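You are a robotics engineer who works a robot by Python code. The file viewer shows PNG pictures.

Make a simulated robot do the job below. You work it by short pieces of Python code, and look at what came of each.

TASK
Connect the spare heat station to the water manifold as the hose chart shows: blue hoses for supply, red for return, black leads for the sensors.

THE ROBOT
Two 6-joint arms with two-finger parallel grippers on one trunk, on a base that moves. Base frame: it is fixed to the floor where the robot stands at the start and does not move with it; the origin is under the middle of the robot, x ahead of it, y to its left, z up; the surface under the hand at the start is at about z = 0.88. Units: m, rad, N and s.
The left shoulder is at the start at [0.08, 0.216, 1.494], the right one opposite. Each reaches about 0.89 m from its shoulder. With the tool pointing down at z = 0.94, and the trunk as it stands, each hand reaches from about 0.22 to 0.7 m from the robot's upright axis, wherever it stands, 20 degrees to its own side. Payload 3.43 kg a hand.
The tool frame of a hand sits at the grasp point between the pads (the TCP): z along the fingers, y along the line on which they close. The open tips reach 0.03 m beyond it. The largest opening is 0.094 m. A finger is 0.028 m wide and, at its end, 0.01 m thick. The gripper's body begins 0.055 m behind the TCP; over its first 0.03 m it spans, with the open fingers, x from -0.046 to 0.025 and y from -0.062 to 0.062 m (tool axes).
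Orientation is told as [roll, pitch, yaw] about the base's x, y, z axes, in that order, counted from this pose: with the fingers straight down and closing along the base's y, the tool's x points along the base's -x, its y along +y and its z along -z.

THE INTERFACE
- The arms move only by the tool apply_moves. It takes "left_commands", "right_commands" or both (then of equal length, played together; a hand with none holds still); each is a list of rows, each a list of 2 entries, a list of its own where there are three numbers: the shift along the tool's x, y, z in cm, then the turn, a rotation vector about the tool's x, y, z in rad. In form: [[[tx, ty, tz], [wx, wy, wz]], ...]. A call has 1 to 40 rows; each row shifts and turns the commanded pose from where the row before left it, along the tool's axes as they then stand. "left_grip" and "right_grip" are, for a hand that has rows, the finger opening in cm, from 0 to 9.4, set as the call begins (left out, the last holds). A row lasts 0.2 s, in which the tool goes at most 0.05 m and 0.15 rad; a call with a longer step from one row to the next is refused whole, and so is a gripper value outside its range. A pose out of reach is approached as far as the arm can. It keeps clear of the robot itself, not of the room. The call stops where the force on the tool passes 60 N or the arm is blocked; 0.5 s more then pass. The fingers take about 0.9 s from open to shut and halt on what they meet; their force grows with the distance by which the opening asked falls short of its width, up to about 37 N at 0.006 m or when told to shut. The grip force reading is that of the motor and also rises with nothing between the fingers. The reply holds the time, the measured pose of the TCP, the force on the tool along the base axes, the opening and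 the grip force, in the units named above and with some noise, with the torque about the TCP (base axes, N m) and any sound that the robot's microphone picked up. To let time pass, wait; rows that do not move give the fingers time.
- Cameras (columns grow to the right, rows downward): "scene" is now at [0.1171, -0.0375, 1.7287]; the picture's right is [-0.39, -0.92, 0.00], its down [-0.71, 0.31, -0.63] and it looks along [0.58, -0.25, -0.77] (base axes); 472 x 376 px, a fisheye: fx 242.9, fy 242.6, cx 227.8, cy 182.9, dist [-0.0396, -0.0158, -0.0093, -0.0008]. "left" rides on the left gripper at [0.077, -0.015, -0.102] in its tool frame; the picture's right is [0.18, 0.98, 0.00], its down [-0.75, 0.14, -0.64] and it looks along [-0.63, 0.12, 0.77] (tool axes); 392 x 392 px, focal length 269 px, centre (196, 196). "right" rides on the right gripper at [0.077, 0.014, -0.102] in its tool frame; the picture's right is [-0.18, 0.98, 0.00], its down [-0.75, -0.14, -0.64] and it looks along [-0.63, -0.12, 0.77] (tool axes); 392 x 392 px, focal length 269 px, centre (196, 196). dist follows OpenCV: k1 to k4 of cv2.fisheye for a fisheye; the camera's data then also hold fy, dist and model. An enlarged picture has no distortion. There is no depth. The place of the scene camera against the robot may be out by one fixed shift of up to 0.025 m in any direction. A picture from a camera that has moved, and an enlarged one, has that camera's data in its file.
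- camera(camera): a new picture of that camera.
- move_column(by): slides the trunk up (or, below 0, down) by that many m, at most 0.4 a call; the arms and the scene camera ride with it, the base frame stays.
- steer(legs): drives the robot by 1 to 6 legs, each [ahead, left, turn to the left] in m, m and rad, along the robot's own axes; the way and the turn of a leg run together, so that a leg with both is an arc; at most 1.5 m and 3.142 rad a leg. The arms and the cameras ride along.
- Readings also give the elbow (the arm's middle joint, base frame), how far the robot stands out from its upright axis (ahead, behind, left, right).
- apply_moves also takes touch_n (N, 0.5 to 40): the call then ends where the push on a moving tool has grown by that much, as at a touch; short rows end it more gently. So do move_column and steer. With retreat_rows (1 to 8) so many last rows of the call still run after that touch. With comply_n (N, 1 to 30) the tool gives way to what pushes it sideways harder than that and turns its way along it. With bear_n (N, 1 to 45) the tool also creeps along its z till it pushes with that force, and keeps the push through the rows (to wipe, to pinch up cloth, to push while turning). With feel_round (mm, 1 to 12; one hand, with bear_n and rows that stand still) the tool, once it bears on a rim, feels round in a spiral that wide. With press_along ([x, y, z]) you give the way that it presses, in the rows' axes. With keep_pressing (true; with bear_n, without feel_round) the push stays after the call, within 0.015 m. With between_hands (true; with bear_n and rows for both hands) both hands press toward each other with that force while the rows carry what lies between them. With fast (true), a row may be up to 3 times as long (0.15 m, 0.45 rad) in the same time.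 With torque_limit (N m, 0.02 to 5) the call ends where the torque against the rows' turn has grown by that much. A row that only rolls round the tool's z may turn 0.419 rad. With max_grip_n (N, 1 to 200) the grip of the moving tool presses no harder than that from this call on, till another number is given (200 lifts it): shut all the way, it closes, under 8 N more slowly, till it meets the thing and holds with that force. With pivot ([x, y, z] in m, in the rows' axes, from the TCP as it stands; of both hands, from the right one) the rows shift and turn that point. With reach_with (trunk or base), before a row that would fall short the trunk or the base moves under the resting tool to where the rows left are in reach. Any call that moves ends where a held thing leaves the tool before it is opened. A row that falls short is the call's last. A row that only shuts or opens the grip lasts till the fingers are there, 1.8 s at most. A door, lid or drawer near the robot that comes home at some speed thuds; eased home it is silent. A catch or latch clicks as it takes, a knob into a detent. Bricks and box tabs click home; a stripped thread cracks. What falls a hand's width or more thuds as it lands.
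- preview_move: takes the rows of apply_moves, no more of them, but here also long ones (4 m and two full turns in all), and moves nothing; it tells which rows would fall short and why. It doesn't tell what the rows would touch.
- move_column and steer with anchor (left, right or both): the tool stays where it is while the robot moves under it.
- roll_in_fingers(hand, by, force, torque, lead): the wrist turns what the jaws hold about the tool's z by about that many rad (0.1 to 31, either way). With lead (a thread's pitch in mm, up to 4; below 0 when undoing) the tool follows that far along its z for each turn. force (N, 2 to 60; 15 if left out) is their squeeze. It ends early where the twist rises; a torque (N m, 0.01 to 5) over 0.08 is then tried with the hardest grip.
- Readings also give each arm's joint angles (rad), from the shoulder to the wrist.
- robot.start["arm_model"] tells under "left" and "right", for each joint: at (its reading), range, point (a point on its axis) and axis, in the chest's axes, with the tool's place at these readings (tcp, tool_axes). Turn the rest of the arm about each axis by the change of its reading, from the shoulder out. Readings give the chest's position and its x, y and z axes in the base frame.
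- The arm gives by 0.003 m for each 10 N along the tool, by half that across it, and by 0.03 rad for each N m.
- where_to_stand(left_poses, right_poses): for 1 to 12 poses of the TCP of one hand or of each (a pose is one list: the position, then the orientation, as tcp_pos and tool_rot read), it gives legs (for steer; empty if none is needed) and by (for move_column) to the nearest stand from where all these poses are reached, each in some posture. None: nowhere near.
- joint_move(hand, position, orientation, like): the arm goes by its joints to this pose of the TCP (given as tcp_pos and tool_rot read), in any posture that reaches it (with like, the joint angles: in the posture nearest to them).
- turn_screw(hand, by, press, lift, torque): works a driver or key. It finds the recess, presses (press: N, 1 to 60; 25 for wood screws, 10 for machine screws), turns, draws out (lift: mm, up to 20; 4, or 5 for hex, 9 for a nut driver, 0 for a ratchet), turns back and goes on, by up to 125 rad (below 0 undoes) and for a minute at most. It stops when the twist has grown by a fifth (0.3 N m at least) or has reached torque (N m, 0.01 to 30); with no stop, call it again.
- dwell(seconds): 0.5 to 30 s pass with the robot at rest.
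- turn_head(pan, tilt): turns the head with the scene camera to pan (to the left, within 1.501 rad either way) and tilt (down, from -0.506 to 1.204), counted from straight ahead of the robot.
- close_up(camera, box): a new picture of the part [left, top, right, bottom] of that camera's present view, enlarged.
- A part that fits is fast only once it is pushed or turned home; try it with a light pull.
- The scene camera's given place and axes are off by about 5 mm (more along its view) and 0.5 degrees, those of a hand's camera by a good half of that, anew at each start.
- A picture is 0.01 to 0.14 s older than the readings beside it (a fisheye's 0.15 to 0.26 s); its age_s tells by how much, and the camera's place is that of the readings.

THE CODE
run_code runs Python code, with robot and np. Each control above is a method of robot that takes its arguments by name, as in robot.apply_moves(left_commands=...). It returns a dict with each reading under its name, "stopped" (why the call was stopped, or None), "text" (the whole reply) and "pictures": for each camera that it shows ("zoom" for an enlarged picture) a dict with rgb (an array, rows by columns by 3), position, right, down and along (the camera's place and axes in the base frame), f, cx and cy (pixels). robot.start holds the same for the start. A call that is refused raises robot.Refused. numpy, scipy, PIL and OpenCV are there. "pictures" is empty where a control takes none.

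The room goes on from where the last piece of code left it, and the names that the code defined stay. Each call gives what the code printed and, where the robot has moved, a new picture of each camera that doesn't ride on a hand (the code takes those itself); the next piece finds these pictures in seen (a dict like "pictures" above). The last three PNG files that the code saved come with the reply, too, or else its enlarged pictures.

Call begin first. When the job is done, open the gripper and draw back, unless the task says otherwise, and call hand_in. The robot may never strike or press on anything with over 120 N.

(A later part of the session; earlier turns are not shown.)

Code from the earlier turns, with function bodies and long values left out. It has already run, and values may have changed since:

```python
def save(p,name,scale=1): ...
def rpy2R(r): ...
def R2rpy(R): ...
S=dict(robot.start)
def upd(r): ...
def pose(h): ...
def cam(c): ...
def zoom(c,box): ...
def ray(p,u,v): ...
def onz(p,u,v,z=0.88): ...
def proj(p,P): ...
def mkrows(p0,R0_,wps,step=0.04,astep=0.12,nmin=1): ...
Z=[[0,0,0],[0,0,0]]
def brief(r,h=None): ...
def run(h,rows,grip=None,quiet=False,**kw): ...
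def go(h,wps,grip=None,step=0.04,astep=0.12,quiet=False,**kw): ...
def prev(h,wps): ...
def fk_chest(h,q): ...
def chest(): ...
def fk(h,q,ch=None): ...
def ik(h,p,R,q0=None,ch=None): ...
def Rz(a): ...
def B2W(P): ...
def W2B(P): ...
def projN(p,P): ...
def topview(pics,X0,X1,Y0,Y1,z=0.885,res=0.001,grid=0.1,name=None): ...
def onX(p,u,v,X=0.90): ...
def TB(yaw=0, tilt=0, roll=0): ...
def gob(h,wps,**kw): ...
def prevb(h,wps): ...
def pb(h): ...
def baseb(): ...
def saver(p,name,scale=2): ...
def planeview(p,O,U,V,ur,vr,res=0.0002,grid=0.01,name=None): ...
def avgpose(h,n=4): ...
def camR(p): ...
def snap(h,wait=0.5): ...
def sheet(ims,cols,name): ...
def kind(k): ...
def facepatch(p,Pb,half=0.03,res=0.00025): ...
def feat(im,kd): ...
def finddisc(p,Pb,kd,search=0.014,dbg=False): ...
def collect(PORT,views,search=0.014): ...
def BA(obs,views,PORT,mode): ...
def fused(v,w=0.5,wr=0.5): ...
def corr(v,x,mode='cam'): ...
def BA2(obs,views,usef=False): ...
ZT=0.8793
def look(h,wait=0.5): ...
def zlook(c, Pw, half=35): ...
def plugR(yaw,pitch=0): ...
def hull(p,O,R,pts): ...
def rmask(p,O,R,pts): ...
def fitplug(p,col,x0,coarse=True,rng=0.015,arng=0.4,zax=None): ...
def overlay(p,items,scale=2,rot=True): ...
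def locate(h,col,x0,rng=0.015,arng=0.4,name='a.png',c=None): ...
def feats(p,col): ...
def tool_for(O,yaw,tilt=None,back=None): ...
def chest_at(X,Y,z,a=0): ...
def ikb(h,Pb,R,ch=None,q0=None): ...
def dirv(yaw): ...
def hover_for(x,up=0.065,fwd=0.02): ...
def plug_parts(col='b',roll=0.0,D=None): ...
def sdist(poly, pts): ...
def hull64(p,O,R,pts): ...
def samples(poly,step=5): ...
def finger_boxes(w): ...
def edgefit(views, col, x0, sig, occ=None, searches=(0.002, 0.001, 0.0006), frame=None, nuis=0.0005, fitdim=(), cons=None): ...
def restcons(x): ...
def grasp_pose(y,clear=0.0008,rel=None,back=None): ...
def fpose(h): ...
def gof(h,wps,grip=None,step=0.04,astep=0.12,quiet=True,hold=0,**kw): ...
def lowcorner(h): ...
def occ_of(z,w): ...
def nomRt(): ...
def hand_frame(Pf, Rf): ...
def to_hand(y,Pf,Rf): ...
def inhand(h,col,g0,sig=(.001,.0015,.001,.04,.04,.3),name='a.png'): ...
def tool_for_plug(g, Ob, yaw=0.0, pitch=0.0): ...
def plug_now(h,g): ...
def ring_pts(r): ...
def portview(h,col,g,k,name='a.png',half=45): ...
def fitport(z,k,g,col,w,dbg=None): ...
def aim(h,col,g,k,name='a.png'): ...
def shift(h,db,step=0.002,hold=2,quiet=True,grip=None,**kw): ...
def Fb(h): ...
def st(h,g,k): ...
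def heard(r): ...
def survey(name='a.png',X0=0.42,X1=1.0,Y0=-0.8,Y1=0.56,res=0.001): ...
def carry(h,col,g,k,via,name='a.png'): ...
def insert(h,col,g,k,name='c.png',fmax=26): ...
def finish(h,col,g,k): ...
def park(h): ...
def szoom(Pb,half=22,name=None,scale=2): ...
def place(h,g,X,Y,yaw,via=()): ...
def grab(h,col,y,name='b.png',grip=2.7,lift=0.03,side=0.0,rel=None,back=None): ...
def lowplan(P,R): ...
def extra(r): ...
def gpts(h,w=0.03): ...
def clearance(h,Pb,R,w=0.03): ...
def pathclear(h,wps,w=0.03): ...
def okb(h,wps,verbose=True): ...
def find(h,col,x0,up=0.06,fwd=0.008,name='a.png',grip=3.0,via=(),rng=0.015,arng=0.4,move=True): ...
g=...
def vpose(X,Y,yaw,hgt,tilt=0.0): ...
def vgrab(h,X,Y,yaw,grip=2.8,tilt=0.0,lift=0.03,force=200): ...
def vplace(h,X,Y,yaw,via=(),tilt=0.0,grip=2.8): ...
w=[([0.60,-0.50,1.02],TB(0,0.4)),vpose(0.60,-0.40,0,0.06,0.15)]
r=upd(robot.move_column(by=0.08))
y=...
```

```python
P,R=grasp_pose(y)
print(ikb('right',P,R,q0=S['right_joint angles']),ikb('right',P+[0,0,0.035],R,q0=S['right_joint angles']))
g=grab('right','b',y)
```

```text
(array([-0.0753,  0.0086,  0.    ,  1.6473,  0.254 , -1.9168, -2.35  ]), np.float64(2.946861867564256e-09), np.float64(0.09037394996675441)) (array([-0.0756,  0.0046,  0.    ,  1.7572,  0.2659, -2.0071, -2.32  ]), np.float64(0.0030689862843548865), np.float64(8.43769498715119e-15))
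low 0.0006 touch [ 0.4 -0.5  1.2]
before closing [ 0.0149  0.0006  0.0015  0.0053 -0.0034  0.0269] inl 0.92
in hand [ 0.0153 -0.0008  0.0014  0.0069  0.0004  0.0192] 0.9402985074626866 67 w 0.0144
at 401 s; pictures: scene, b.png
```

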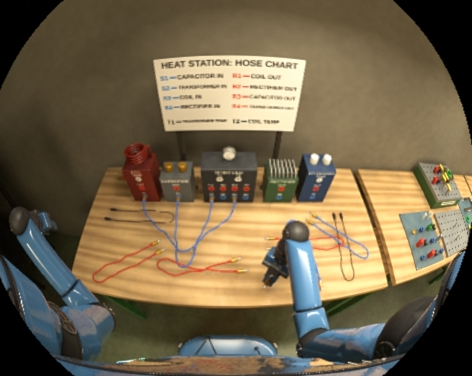

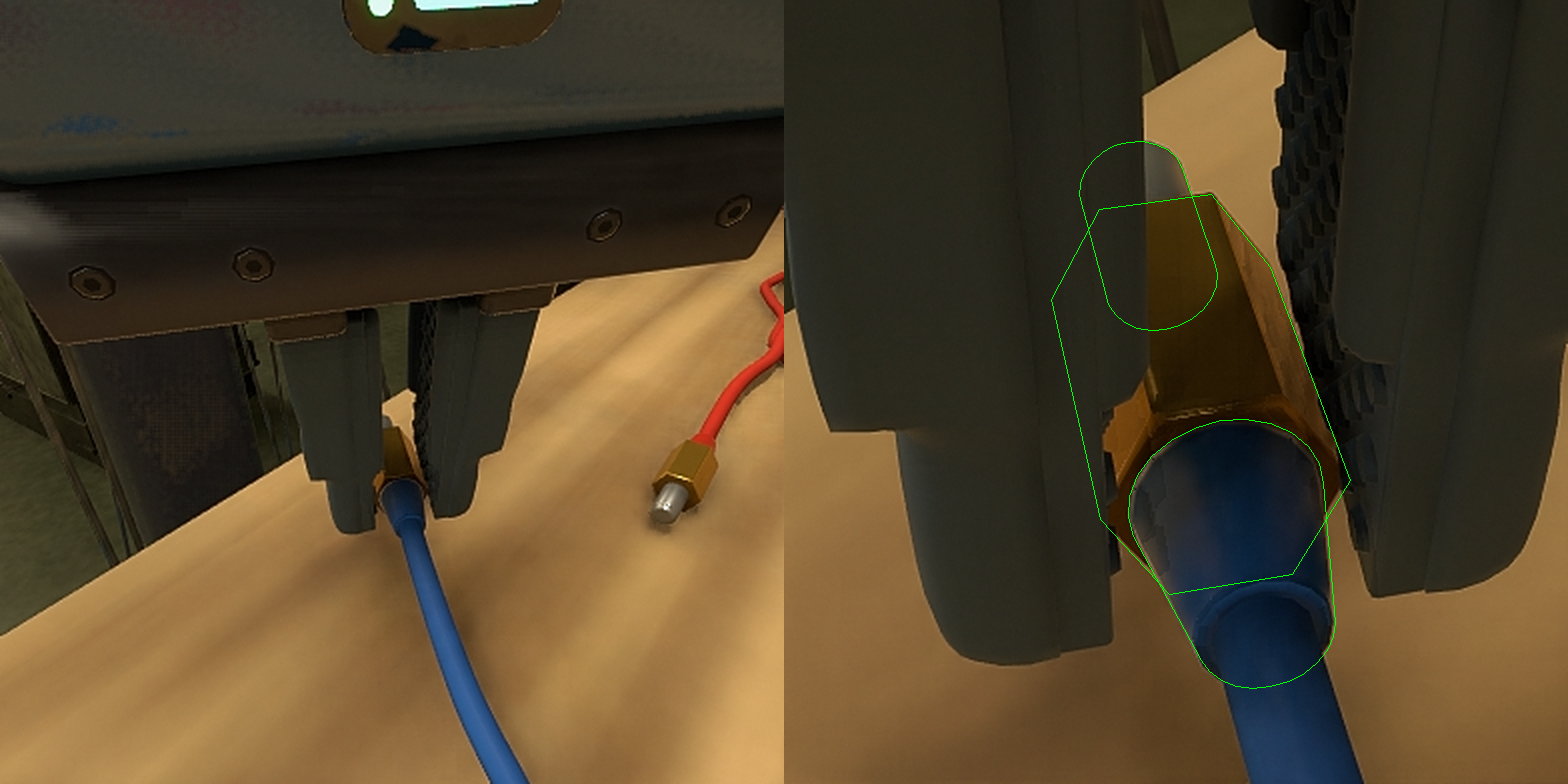

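```python
w=[tool_for_plug(g,[0.53,-0.12,0.925],1.8),tool_for_plug(g,[0.63,-0.09,0.94],0.9)]
if okb('right',w):
    gof('right',w,step=0.025,astep=0.1)
    r=upd(robot.move_column(by=-0.08,anchor='right')); extra(r); print(S['chest position'],pb('left'))
    g2=carry('right','b',g,'S4',[([0.75,-0.15,0.945],0.2)])
    if g2 is not None:
        ok=insert('right','b',g,'S4'); print(ok)
        if ok: park('right'); survey('a.png')
```

```text
[0.1173, -0.1551, 1.3968] [0.5584 0.4703 1.0814]
carried; F [-0.5  0.2  0.2] w 0.0145 None
g [ 0.0152 -0.0008  0.0013  0.0099  0.0022  0.0315] inl 1.00 | port off [ 0.     -0.0003  0.    ] q 0.60 vis 0.38 | port-tip [ 0.0169 -0.0001  0.0019] yaw 0.004 pitch 0.001
g [ 0.0153 -0.0008  0.0013  0.0119  0.0034  0.0278] inl 0.98 | port off [ 0.     -0.0003  0.    ] q 0.64 vis 0.25 | port-tip [ 0.0069 -0.0001 -0.0002] yaw 0.007 pitch 0.003
   >> heard: snap
-15.3:-0(0,-0) -13.9:0(0,0) -13.1:-0(-0,0) -11.3:1(1,-1) -10.9:3(2,-1) -9.3:5(2,0) -7.0:3(3,-1) -5.6:7(0,-0) -4.8:9(1,-0) -3.9:12(2,-0) -1.0:11(0,-1)
  O-port [-0.9784  1.0374 -0.0725] yaw 0.006 pitch -0.010 F [-11.5   0.1  -1. ] M [0.03 0.29 0.01] w 0.0144
  O-port [-1.6474  0.4731 -0.0634] yaw 0.006 pitch 0.004 F [ 4.2  0.4 -2.1] M [ 0.03 -0.02 -0.01] w 0.0144
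pull test HELD
True
at 433 s; pictures: scene, c.png, a.png
```

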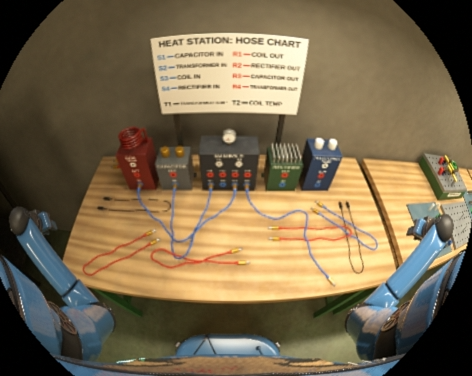

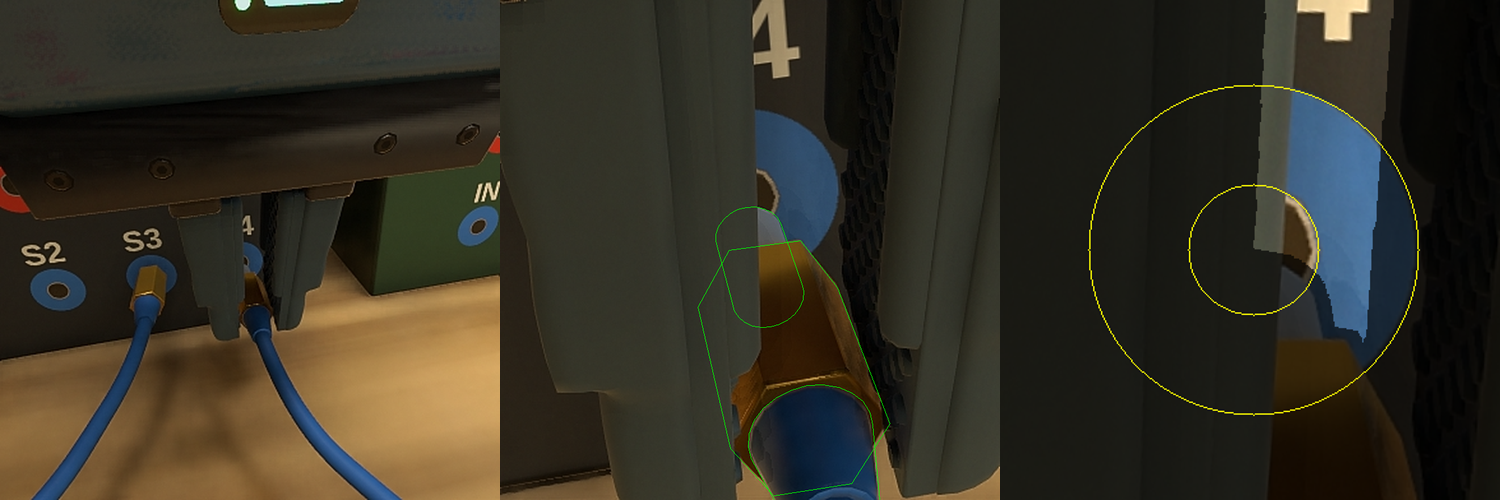

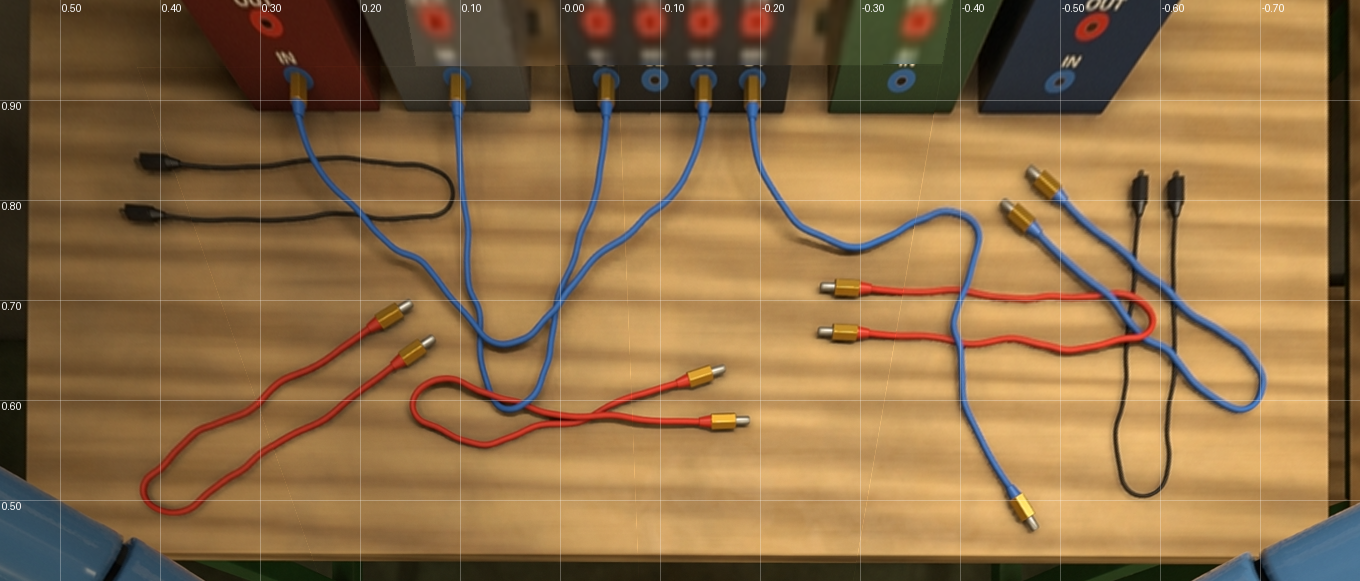

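```python
def occ_of(z,w): return [hull64(z,z['Pf'],z['Rf'],b+[0,-0.0008,0]) for b in finger_boxes(w-0.0012)]
x0=[0.482,-0.468,-2.6]
for X,z in ((0.155,1.48),(0.155,1.505),(0.08,1.505)):
    ch=chest_at(X,-0.116,z)
    for up in (0,0.035,0.06):
        P,R=tool_for([x0[0],x0[1],ZT+0.007+up],x0[2]); q,e,m=ikb('right',P,R,ch,q0=[0.4,0,0,1.7,0,-1.9,2.2]); print(X,z,up,q.round(2),round(e,4),round(m,3))
```

```text
0.155 1.48 0 [ 0.25 -0.04  0.    1.69 -0.27 -1.9   2.29] 0.0 0.107
0.155 1.48 0.035 [ 0.25 -0.04  0.    1.79 -0.29 -2.01  2.26] 0.0 0.002
0.155 1.48 0.06 [ 0.25 -0.06  0.    1.88 -0.3  -2.01  2.24] 0.0141 0.0
0.155 1.505 0 [ 0.25 -0.03  0.    1.6  -0.27 -1.82  2.31] 0.0 0.183
0.155 1.505 0.035 [ 0.25 -0.04  0.    1.72 -0.28 -1.93  2.28] 0.0 0.077
0.155 1.505 0.06 [ 0.25 -0.04  0.    1.79 -0.29 -2.01  2.26] 0.0 0.002
0.08 1.505 0 [ 0.21  0.18  0.    1.35 -0.25 -1.8   2.37] 0.0 0.212
0.08 1.505 0.035 [ 0.21  0.17  0.    1.47 -0.26 -1.9   2.34] 0.0 0.102
0.08 1.505 0.06 [ 0.21  0.17  0.    1.55 -0.27 -1.98  2.32] 0.0 0.027
at 433 s; pictures: none, as the robot has not moved
```

```python
def column(z,anchor=None):
    kw={'anchor':anchor} if anchor else {}
    r=upd(robot.move_column(by=float(z-S['chest position'][2]),**kw)); extra(r); print('chest',S['chest position'][2])
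column(1.503)
w=[([0.56,-0.52,1.03],TB(-1.2,0.4)),vpose(0.478,-0.47,-2.6,0.055,0.22)]
if okb('right',w):
    gof('right',w,grip=3.0,hold=1)
    y=find('right','b',x0,move=False)
    g=grab('right','b',y) if y is not None else None
```

```text
chest 1.5025
found [ 0.484  -0.4631  0.8853 -2.5888 -0.      0.0112] inl 0.99 n 158 q 0.67 0.84
low 0.0010  [ 0.6 -0.3  2.2]
before closing [ 0.0145  0.0009  0.0007  0.006  -0.0024  0.0083] inl 0.92
in hand [ 0.0151 -0.0011  0.0007  0.0003  0.0057 -0.0129] 0.9491525423728814 59 w 0.0145
at 447 s; pictures: scene, a.png, b.png
```

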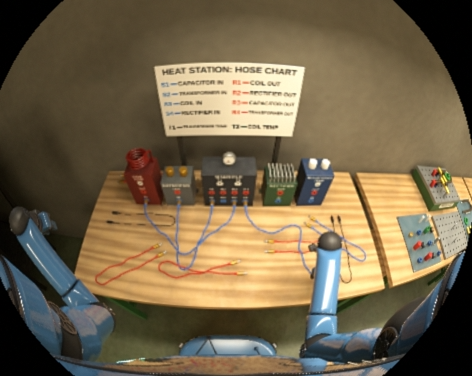

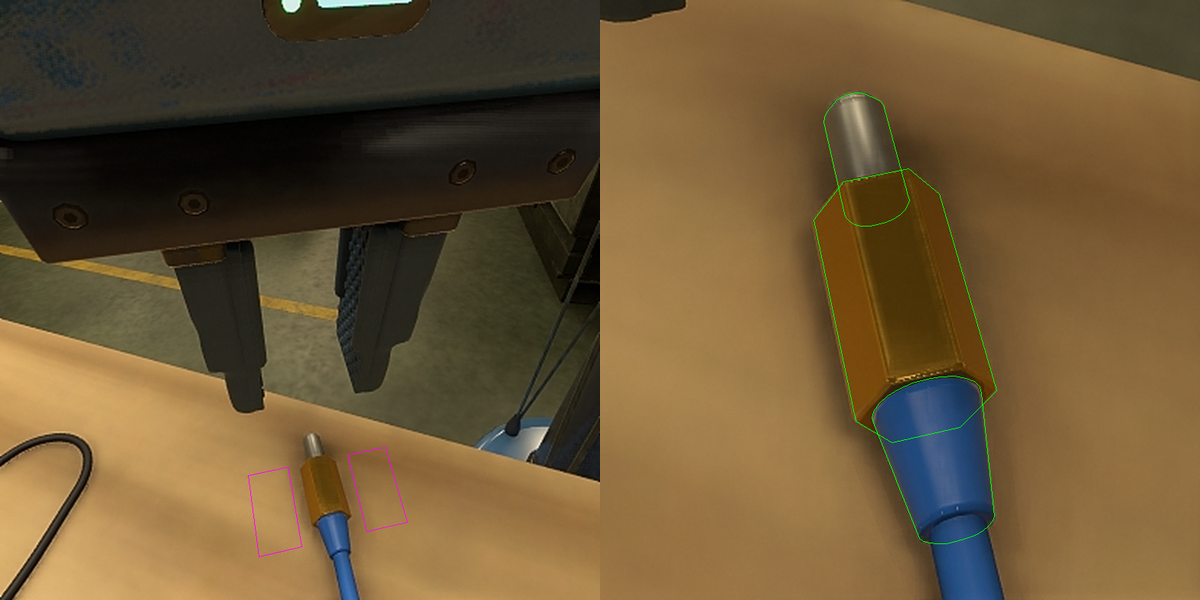

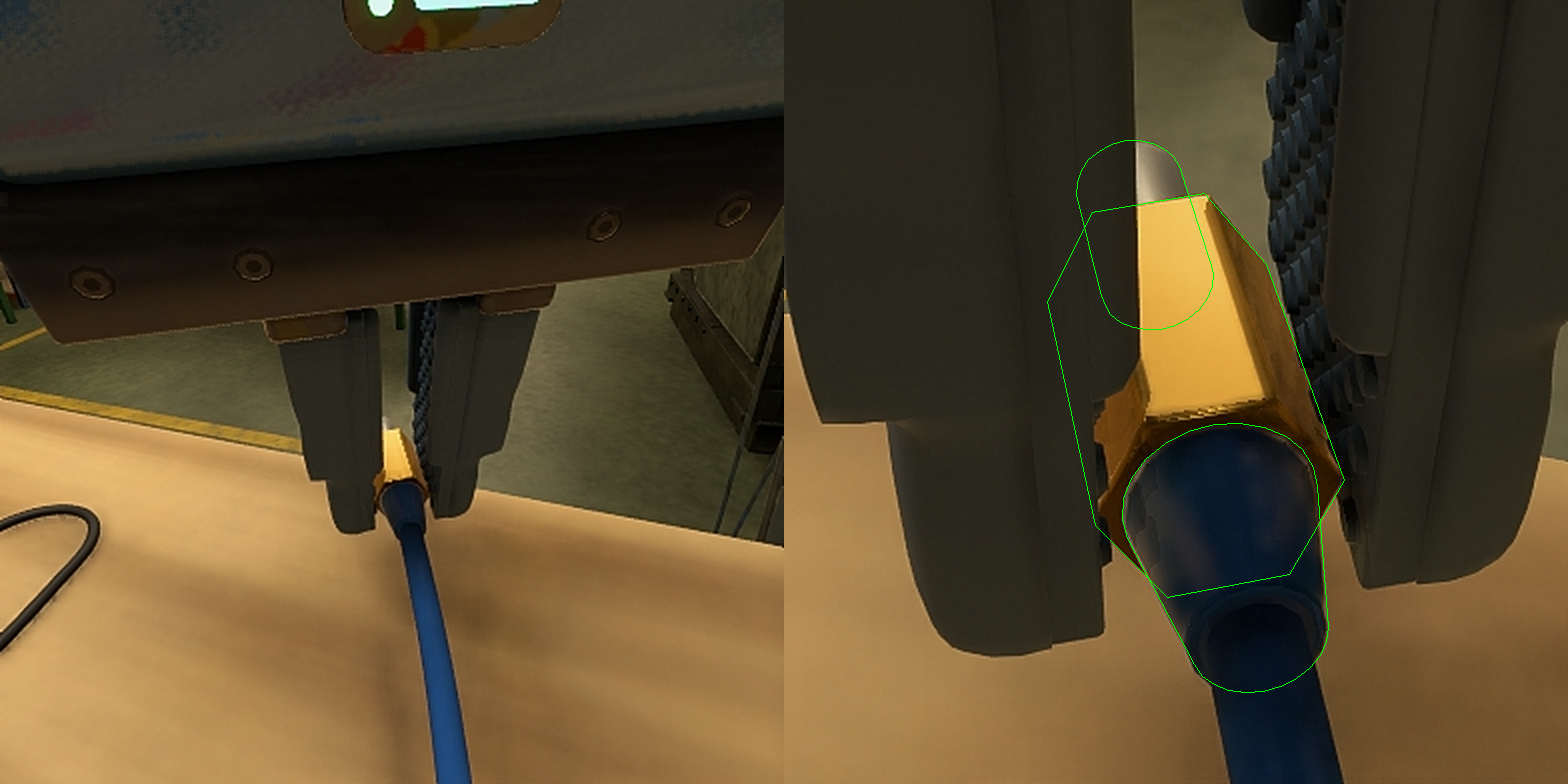

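```python
w=[tool_for_plug(g,[0.45,-0.55,0.925],-2.1)]
if okb('right',w):
    r=gof('right',w,step=0.005,astep=0.03,touch_n=4); print(r['stopped'],Fb('right'))
    w=[tool_for_plug(g,[0.50,-0.54,0.94],-1.2),tool_for_plug(g,[0.58,-0.46,0.96],-0.2),tool_for_plug(g,[0.68,-0.37,0.97],0.3)]
    if okb('right',w):
        gof('right',w,step=0.025,astep=0.1,hold=2)
        column(1.40,'right'); survey('a.png',Y1=0.1,res=0.0008)
```

```text
None [ 0.2846  0.8118 -0.8   ]
chest 1.3991
at 460 s; pictures: scene, a.png
```

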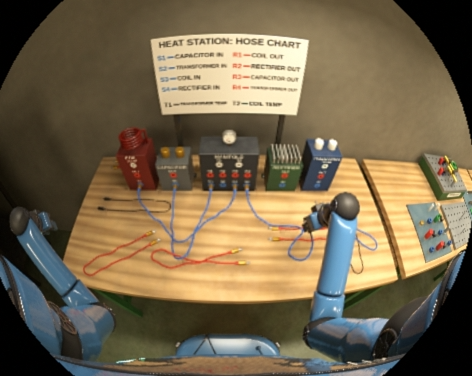

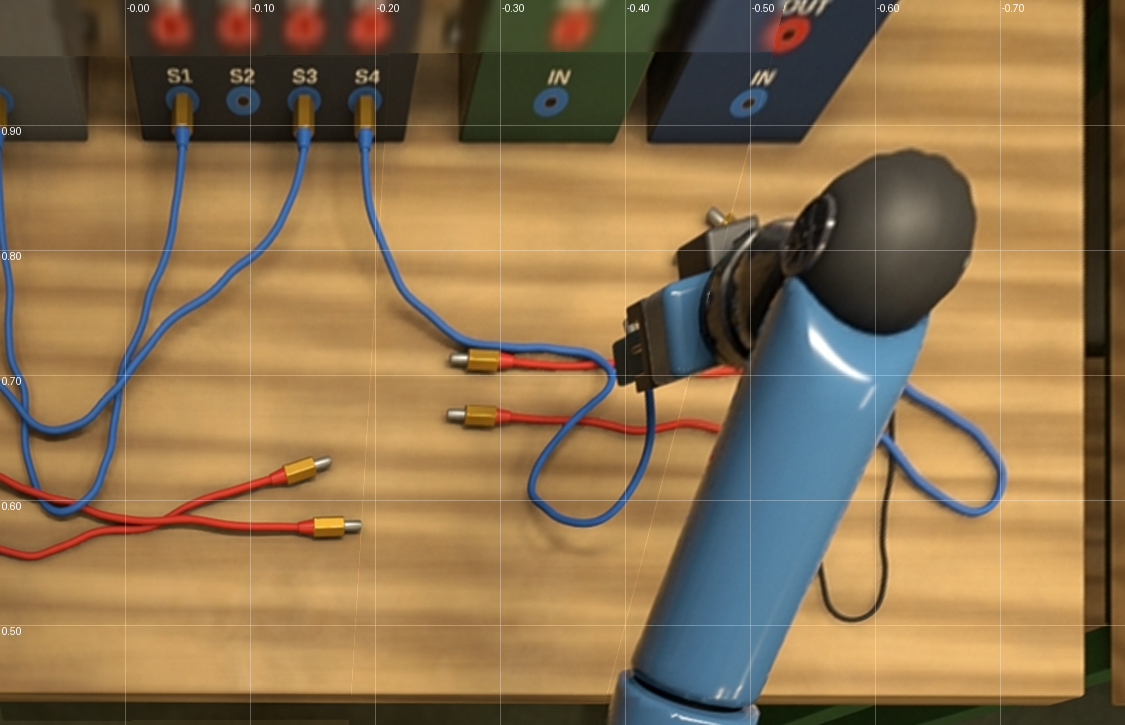

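```python
g2=carry('right','b',g,'rec_in',[([0.77,-0.335,0.95],0.1)])
if g2 is not None:
    ok=insert('right','b',g,'rec_in'); print(ok)
    if ok: park('right'); survey('a.png',Y1=0.1,res=0.0008)
```

```text
carried; F [-0.9 -0.6  0. ] w 0.0145 None
g [ 0.015  -0.0012  0.0006 -0.0054  0.0026 -0.0004] inl 1.00 | port off [ 0.     -0.0003  0.0001] q 0.96 vis 0.30 | port-tip [0.0163 0.0008 0.0016] yaw -0.004 pitch -0.007
g [ 0.015  -0.0011  0.0006 -0.0062  0.0023  0.0167] inl 1.00 | port off [ 0.     -0.0005 -0.0004] q 0.97 vis 0.21 | port-tip [ 0.0071 -0.0004  0.0008] yaw -0.005 pitch -0.007
   >> heard: snap
-15.9:-0(-0,-0) -15.0:-0(-1,0) -11.1:1(-0,-0) -10.2:1(1,-2) -9.7:2(2,-2) -7.9:6(1,-1) -5.3:3(1,-3) -5.0:7(1,-1) -3.6:8(0,-2) -4.0:12(1,-1) -2.6:15(-0,1) 0.3:11(-0,-3)
  O-port [ 0.3287  0.2338 -0.0583] yaw -0.008 pitch -0.023 F [-10.9  -0.1  -3. ] M [0.   0.39 0.02] w 0.0144
  O-port [ 0.6636 -0.052   0.0436] yaw -0.008 pitch -0.006 F [ 3.1  1.9 -3.8] M [0.04 0.08 0.07] w 0.0144
pull test HELD
True
at 486 s; pictures: scene, c.png, a.png
```

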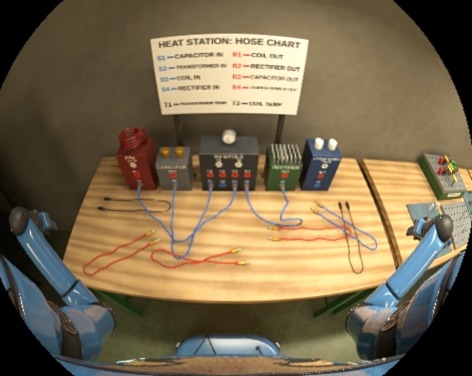

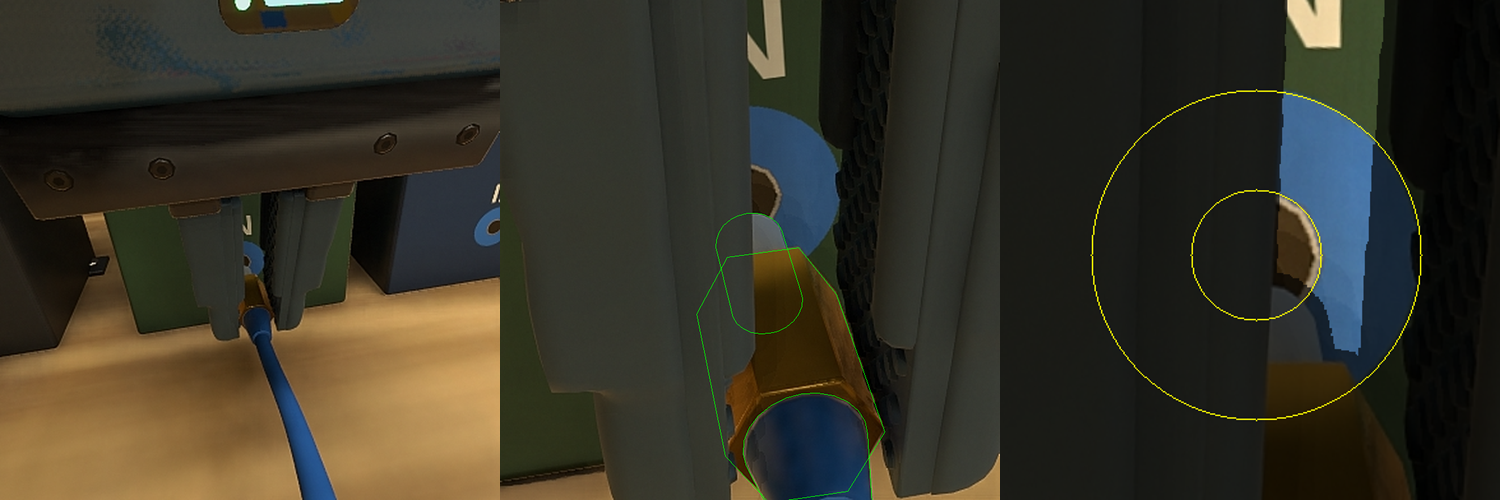

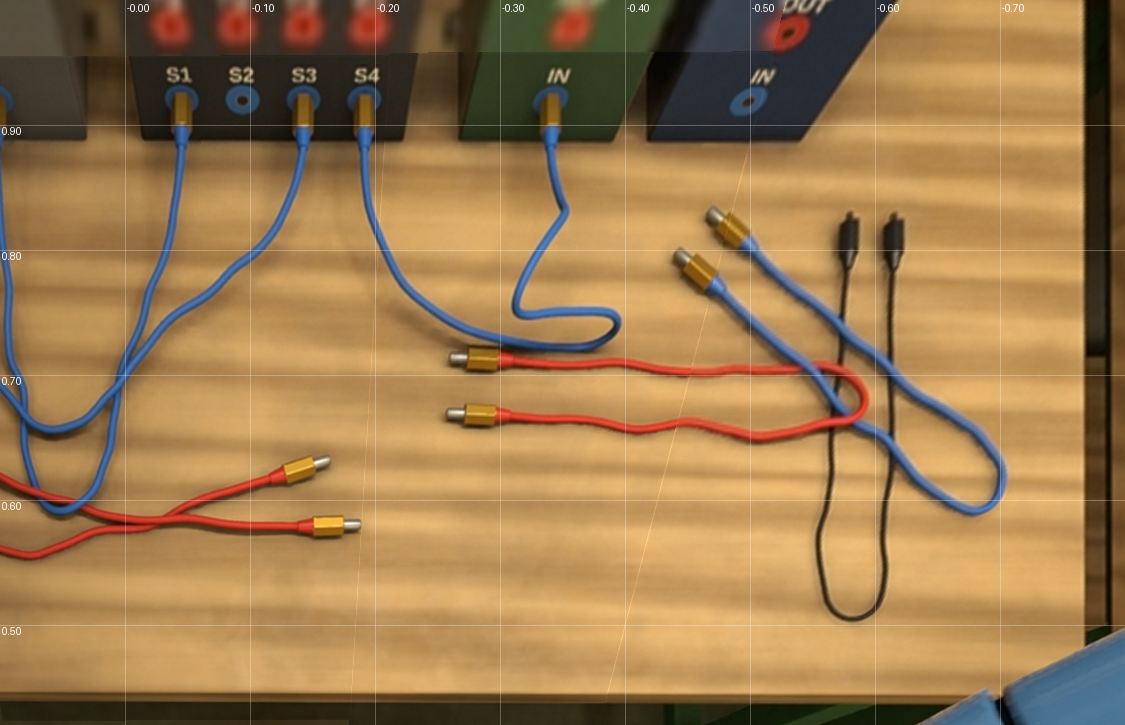

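```python
y=find('right','r',[0.668,-0.271,1.57],via=[([0.62,-0.45,1.03],TB(0.6,0.4))])
g=grab('right','r',y) if y is not None else None
if g is not None:
    print(place('right',g,0.515,-0.32,1.7,via=[([0.59,-0.28,0.92],1.8)]))
    y=find('right','r',[0.713,-0.273,1.57],name='c.png',up=0.07)
```

```text
PREVIEW right hand would fall short: row 5, 6, 7 (row 5: joint 5 at its end (1 is at the shoulder); short by 0.009 m and 0.035 rad; another posture of the arm reaches the last pose; with reach_with the robot looks for a place from which the rows are in reach)
at 486 s; pictures: scene
```

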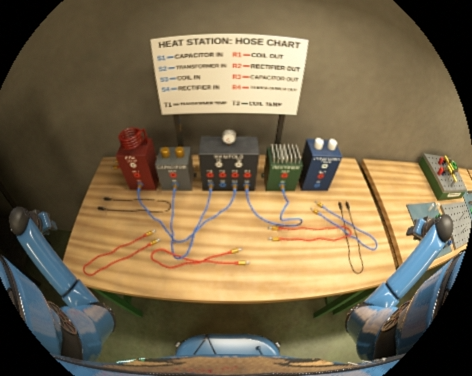

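```python
column(1.47)
y=find('right','r',[0.668,-0.271,1.57],via=[([0.62,-0.45,1.03],TB(0.6,0.45))])
g=grab('right','r',y) if y is not None else None
if g is not None:
    print(place('right',g,0.515,-0.32,1.7,via=[([0.59,-0.28,0.92],1.8)]))
    y=find('right','r',[0.713,-0.273,1.57],name='c.png',up=0.07)
```

```text
chest 1.4674
found [ 0.6712 -0.2686  0.8853  1.5303 -0.0129 -0.    ] inl 0.94 n 141 q 0.65 0.81
low 0.0010  [ 0.  -0.1  2.6]
before closing [0.014  0.0008 0.0009 0.0021 0.0088 0.0079] inl 0.89
in hand [ 0.0142 -0.001   0.0008  0.0074  0.0186 -0.0022] 0.8305084745762712 59 w 0.0144
True
found [ 0.7141 -0.2704  0.8855  1.5263 -0.0058 -0.    ] inl 0.93 n 138 q 0.66 0.81
at 508 s; pictures: scene, a.png, b.png, c.png
```

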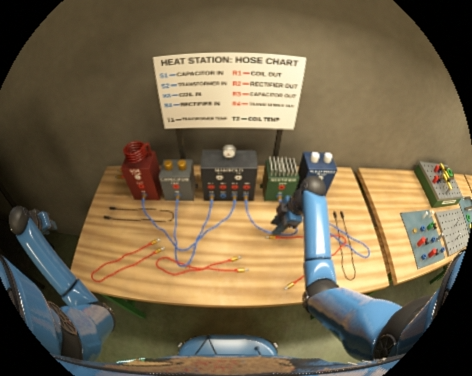

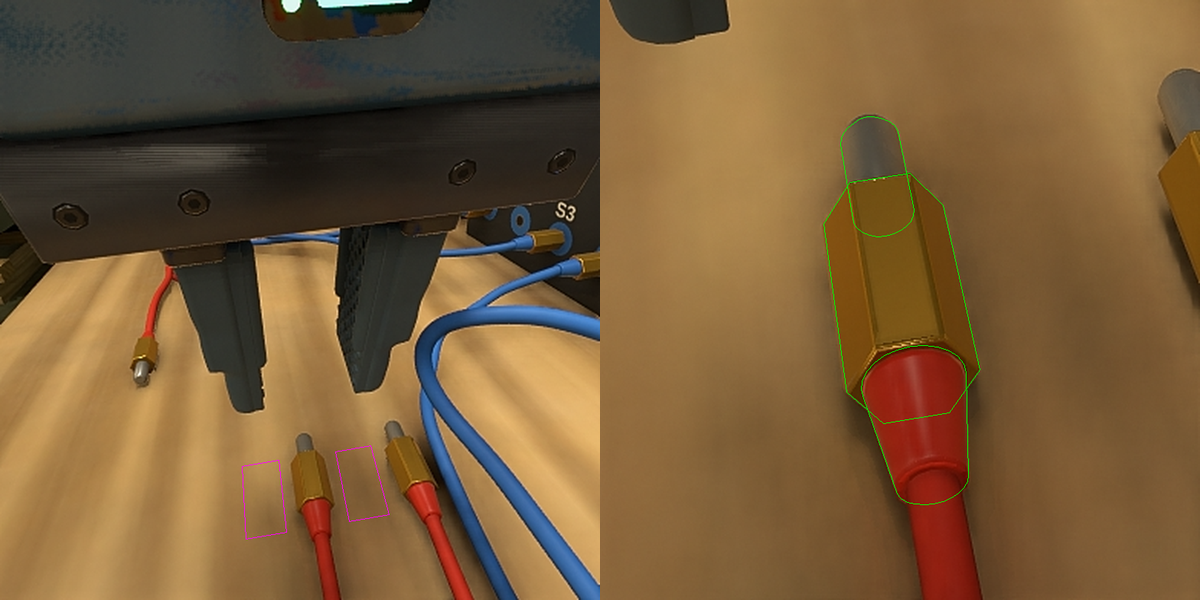

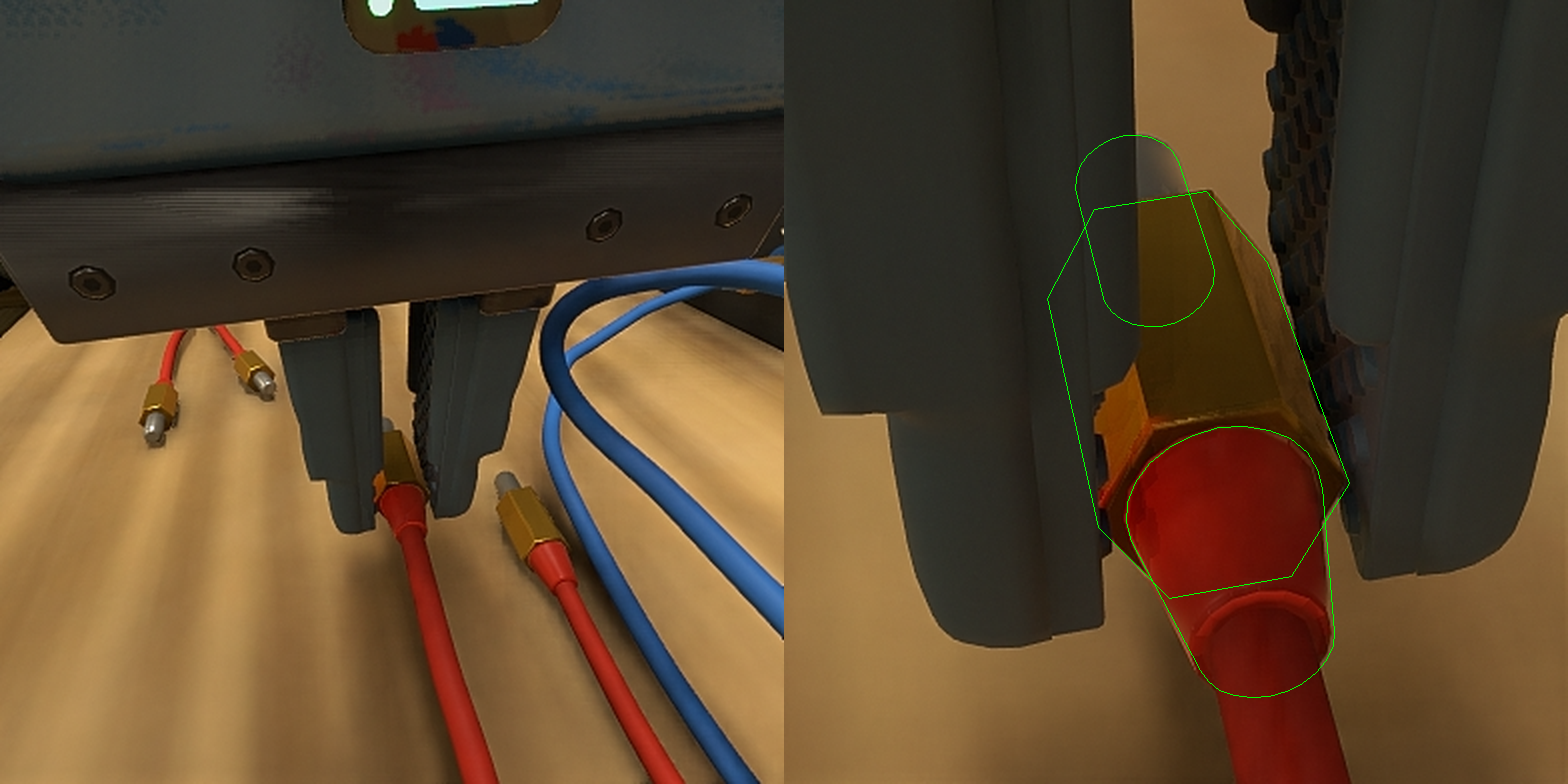

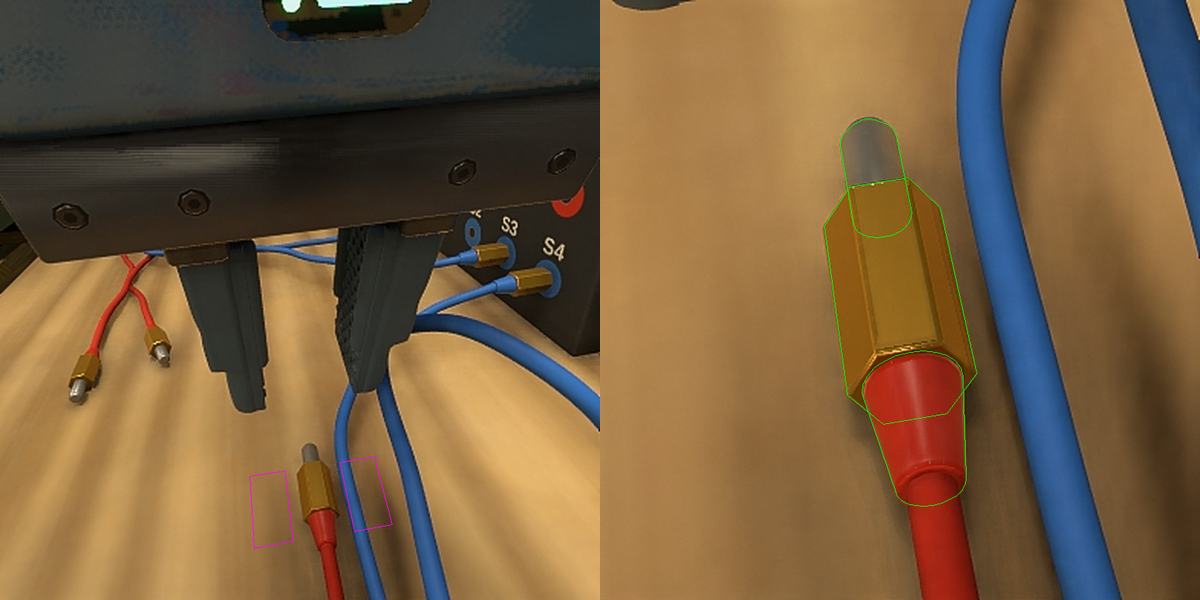

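```python
w=[vpose(0.70,-0.40,1.57,0.10,0.3),vpose(0.70,-0.44,1.57,0.06,0.2)]
if okb('right',w):
    gof('right',w,hold=1); c=look('right')
    topview([c],0.64,0.78,-0.52,-0.36,z=ZT+0.003,res=0.0002,grid=0.01,name='a.png'); saver(c,'b.png')
```

```text
at 511 s; pictures: scene, a.png, b.png
```

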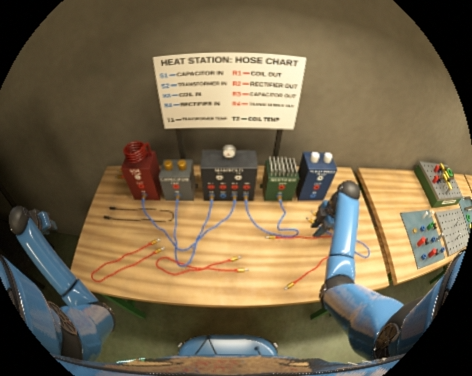

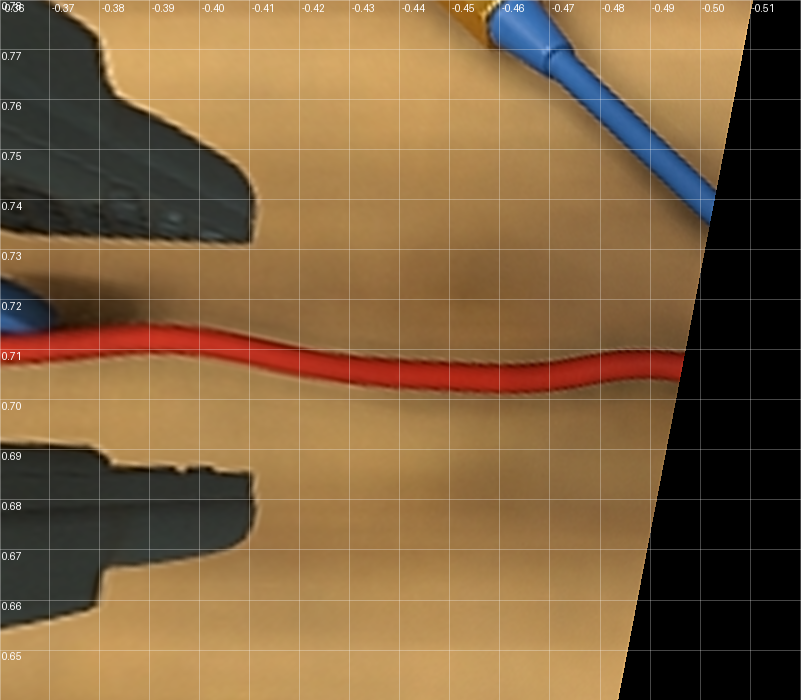

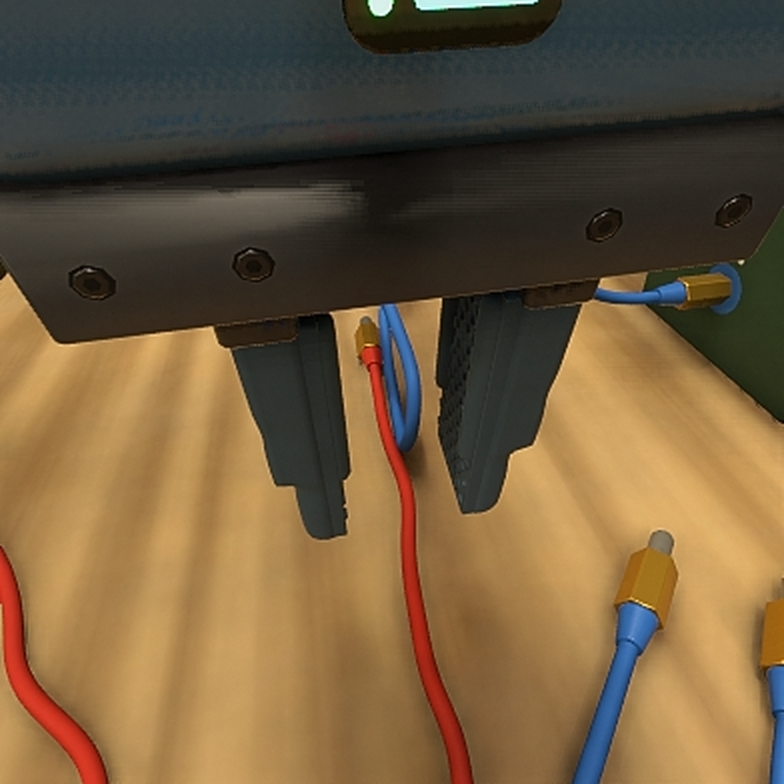

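```python
if vgrab('right',0.7055,-0.435,1.5,grip=2.2,force=12,lift=0.02):
    print(vplace('right',0.625,-0.43,1.95,via=[(0.67,-0.44,1.7,0.06),(0.63,-0.43,1.95,0.07)]))
park('right'); survey('a.png',Y1=0.1,res=0.0008)
```

```text
low 0.0016
w 0.0056 12.0
True
at 529 s; pictures: scene, a.png
```

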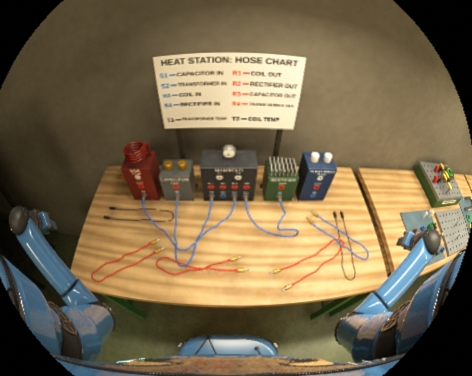

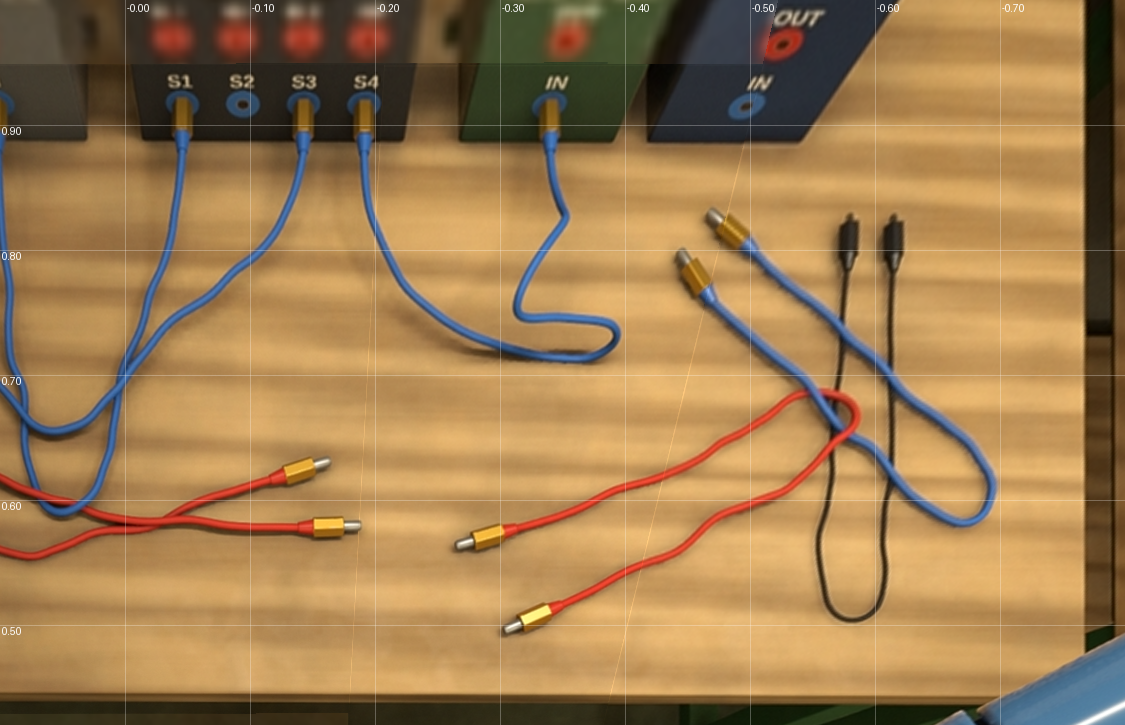

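```python
column(1.41)
y=find('right','b',[0.791,-0.449,0.5],via=[([0.68,-0.52,1.03],TB(0.2,0.45))])
g=grab('right','b',y) if y is not None else None
if g is not None: g=carry('right','b',g,'S2',[([0.75,-0.45,0.99],0.8),([0.67,-0.29,1.0],1.2),([0.70,-0.13,0.98],0.7),([0.79,-0.10,0.95],0.15)])
if g is not None:
    ok=insert('right','b',g,'S2'); print(ok)
    if ok: park('right'); survey('a.png',Y1=0.1,res=0.0008)
```

```text
chest 1.4156
found [ 0.79   -0.4466  0.8855  0.5707 -0.0002  0.0307] inl 0.98 n 144 q 0.65 0.79
low 0.0015  [-0.7  0.2  0.5]
before closing [ 0.0142 -0.0013  0.0006 -0.0063 -0.0026 -0.    ] inl 0.93
in hand [ 0.0142 -0.001   0.0006  0.0047 -0.0003  0.0357] 0.9827586206896551 58 w 0.0145
PREVIEW right hand would fall short: row 5 (row 5: joint 5 at its end (1 is at the shoulder); short by 0.038 m and 0.087 rad; another posture of the arm reaches the last pose; with reach_with the robot looks for a place from which the rows are in reach)
at 541 s; pictures: scene, a.png, b.png
```

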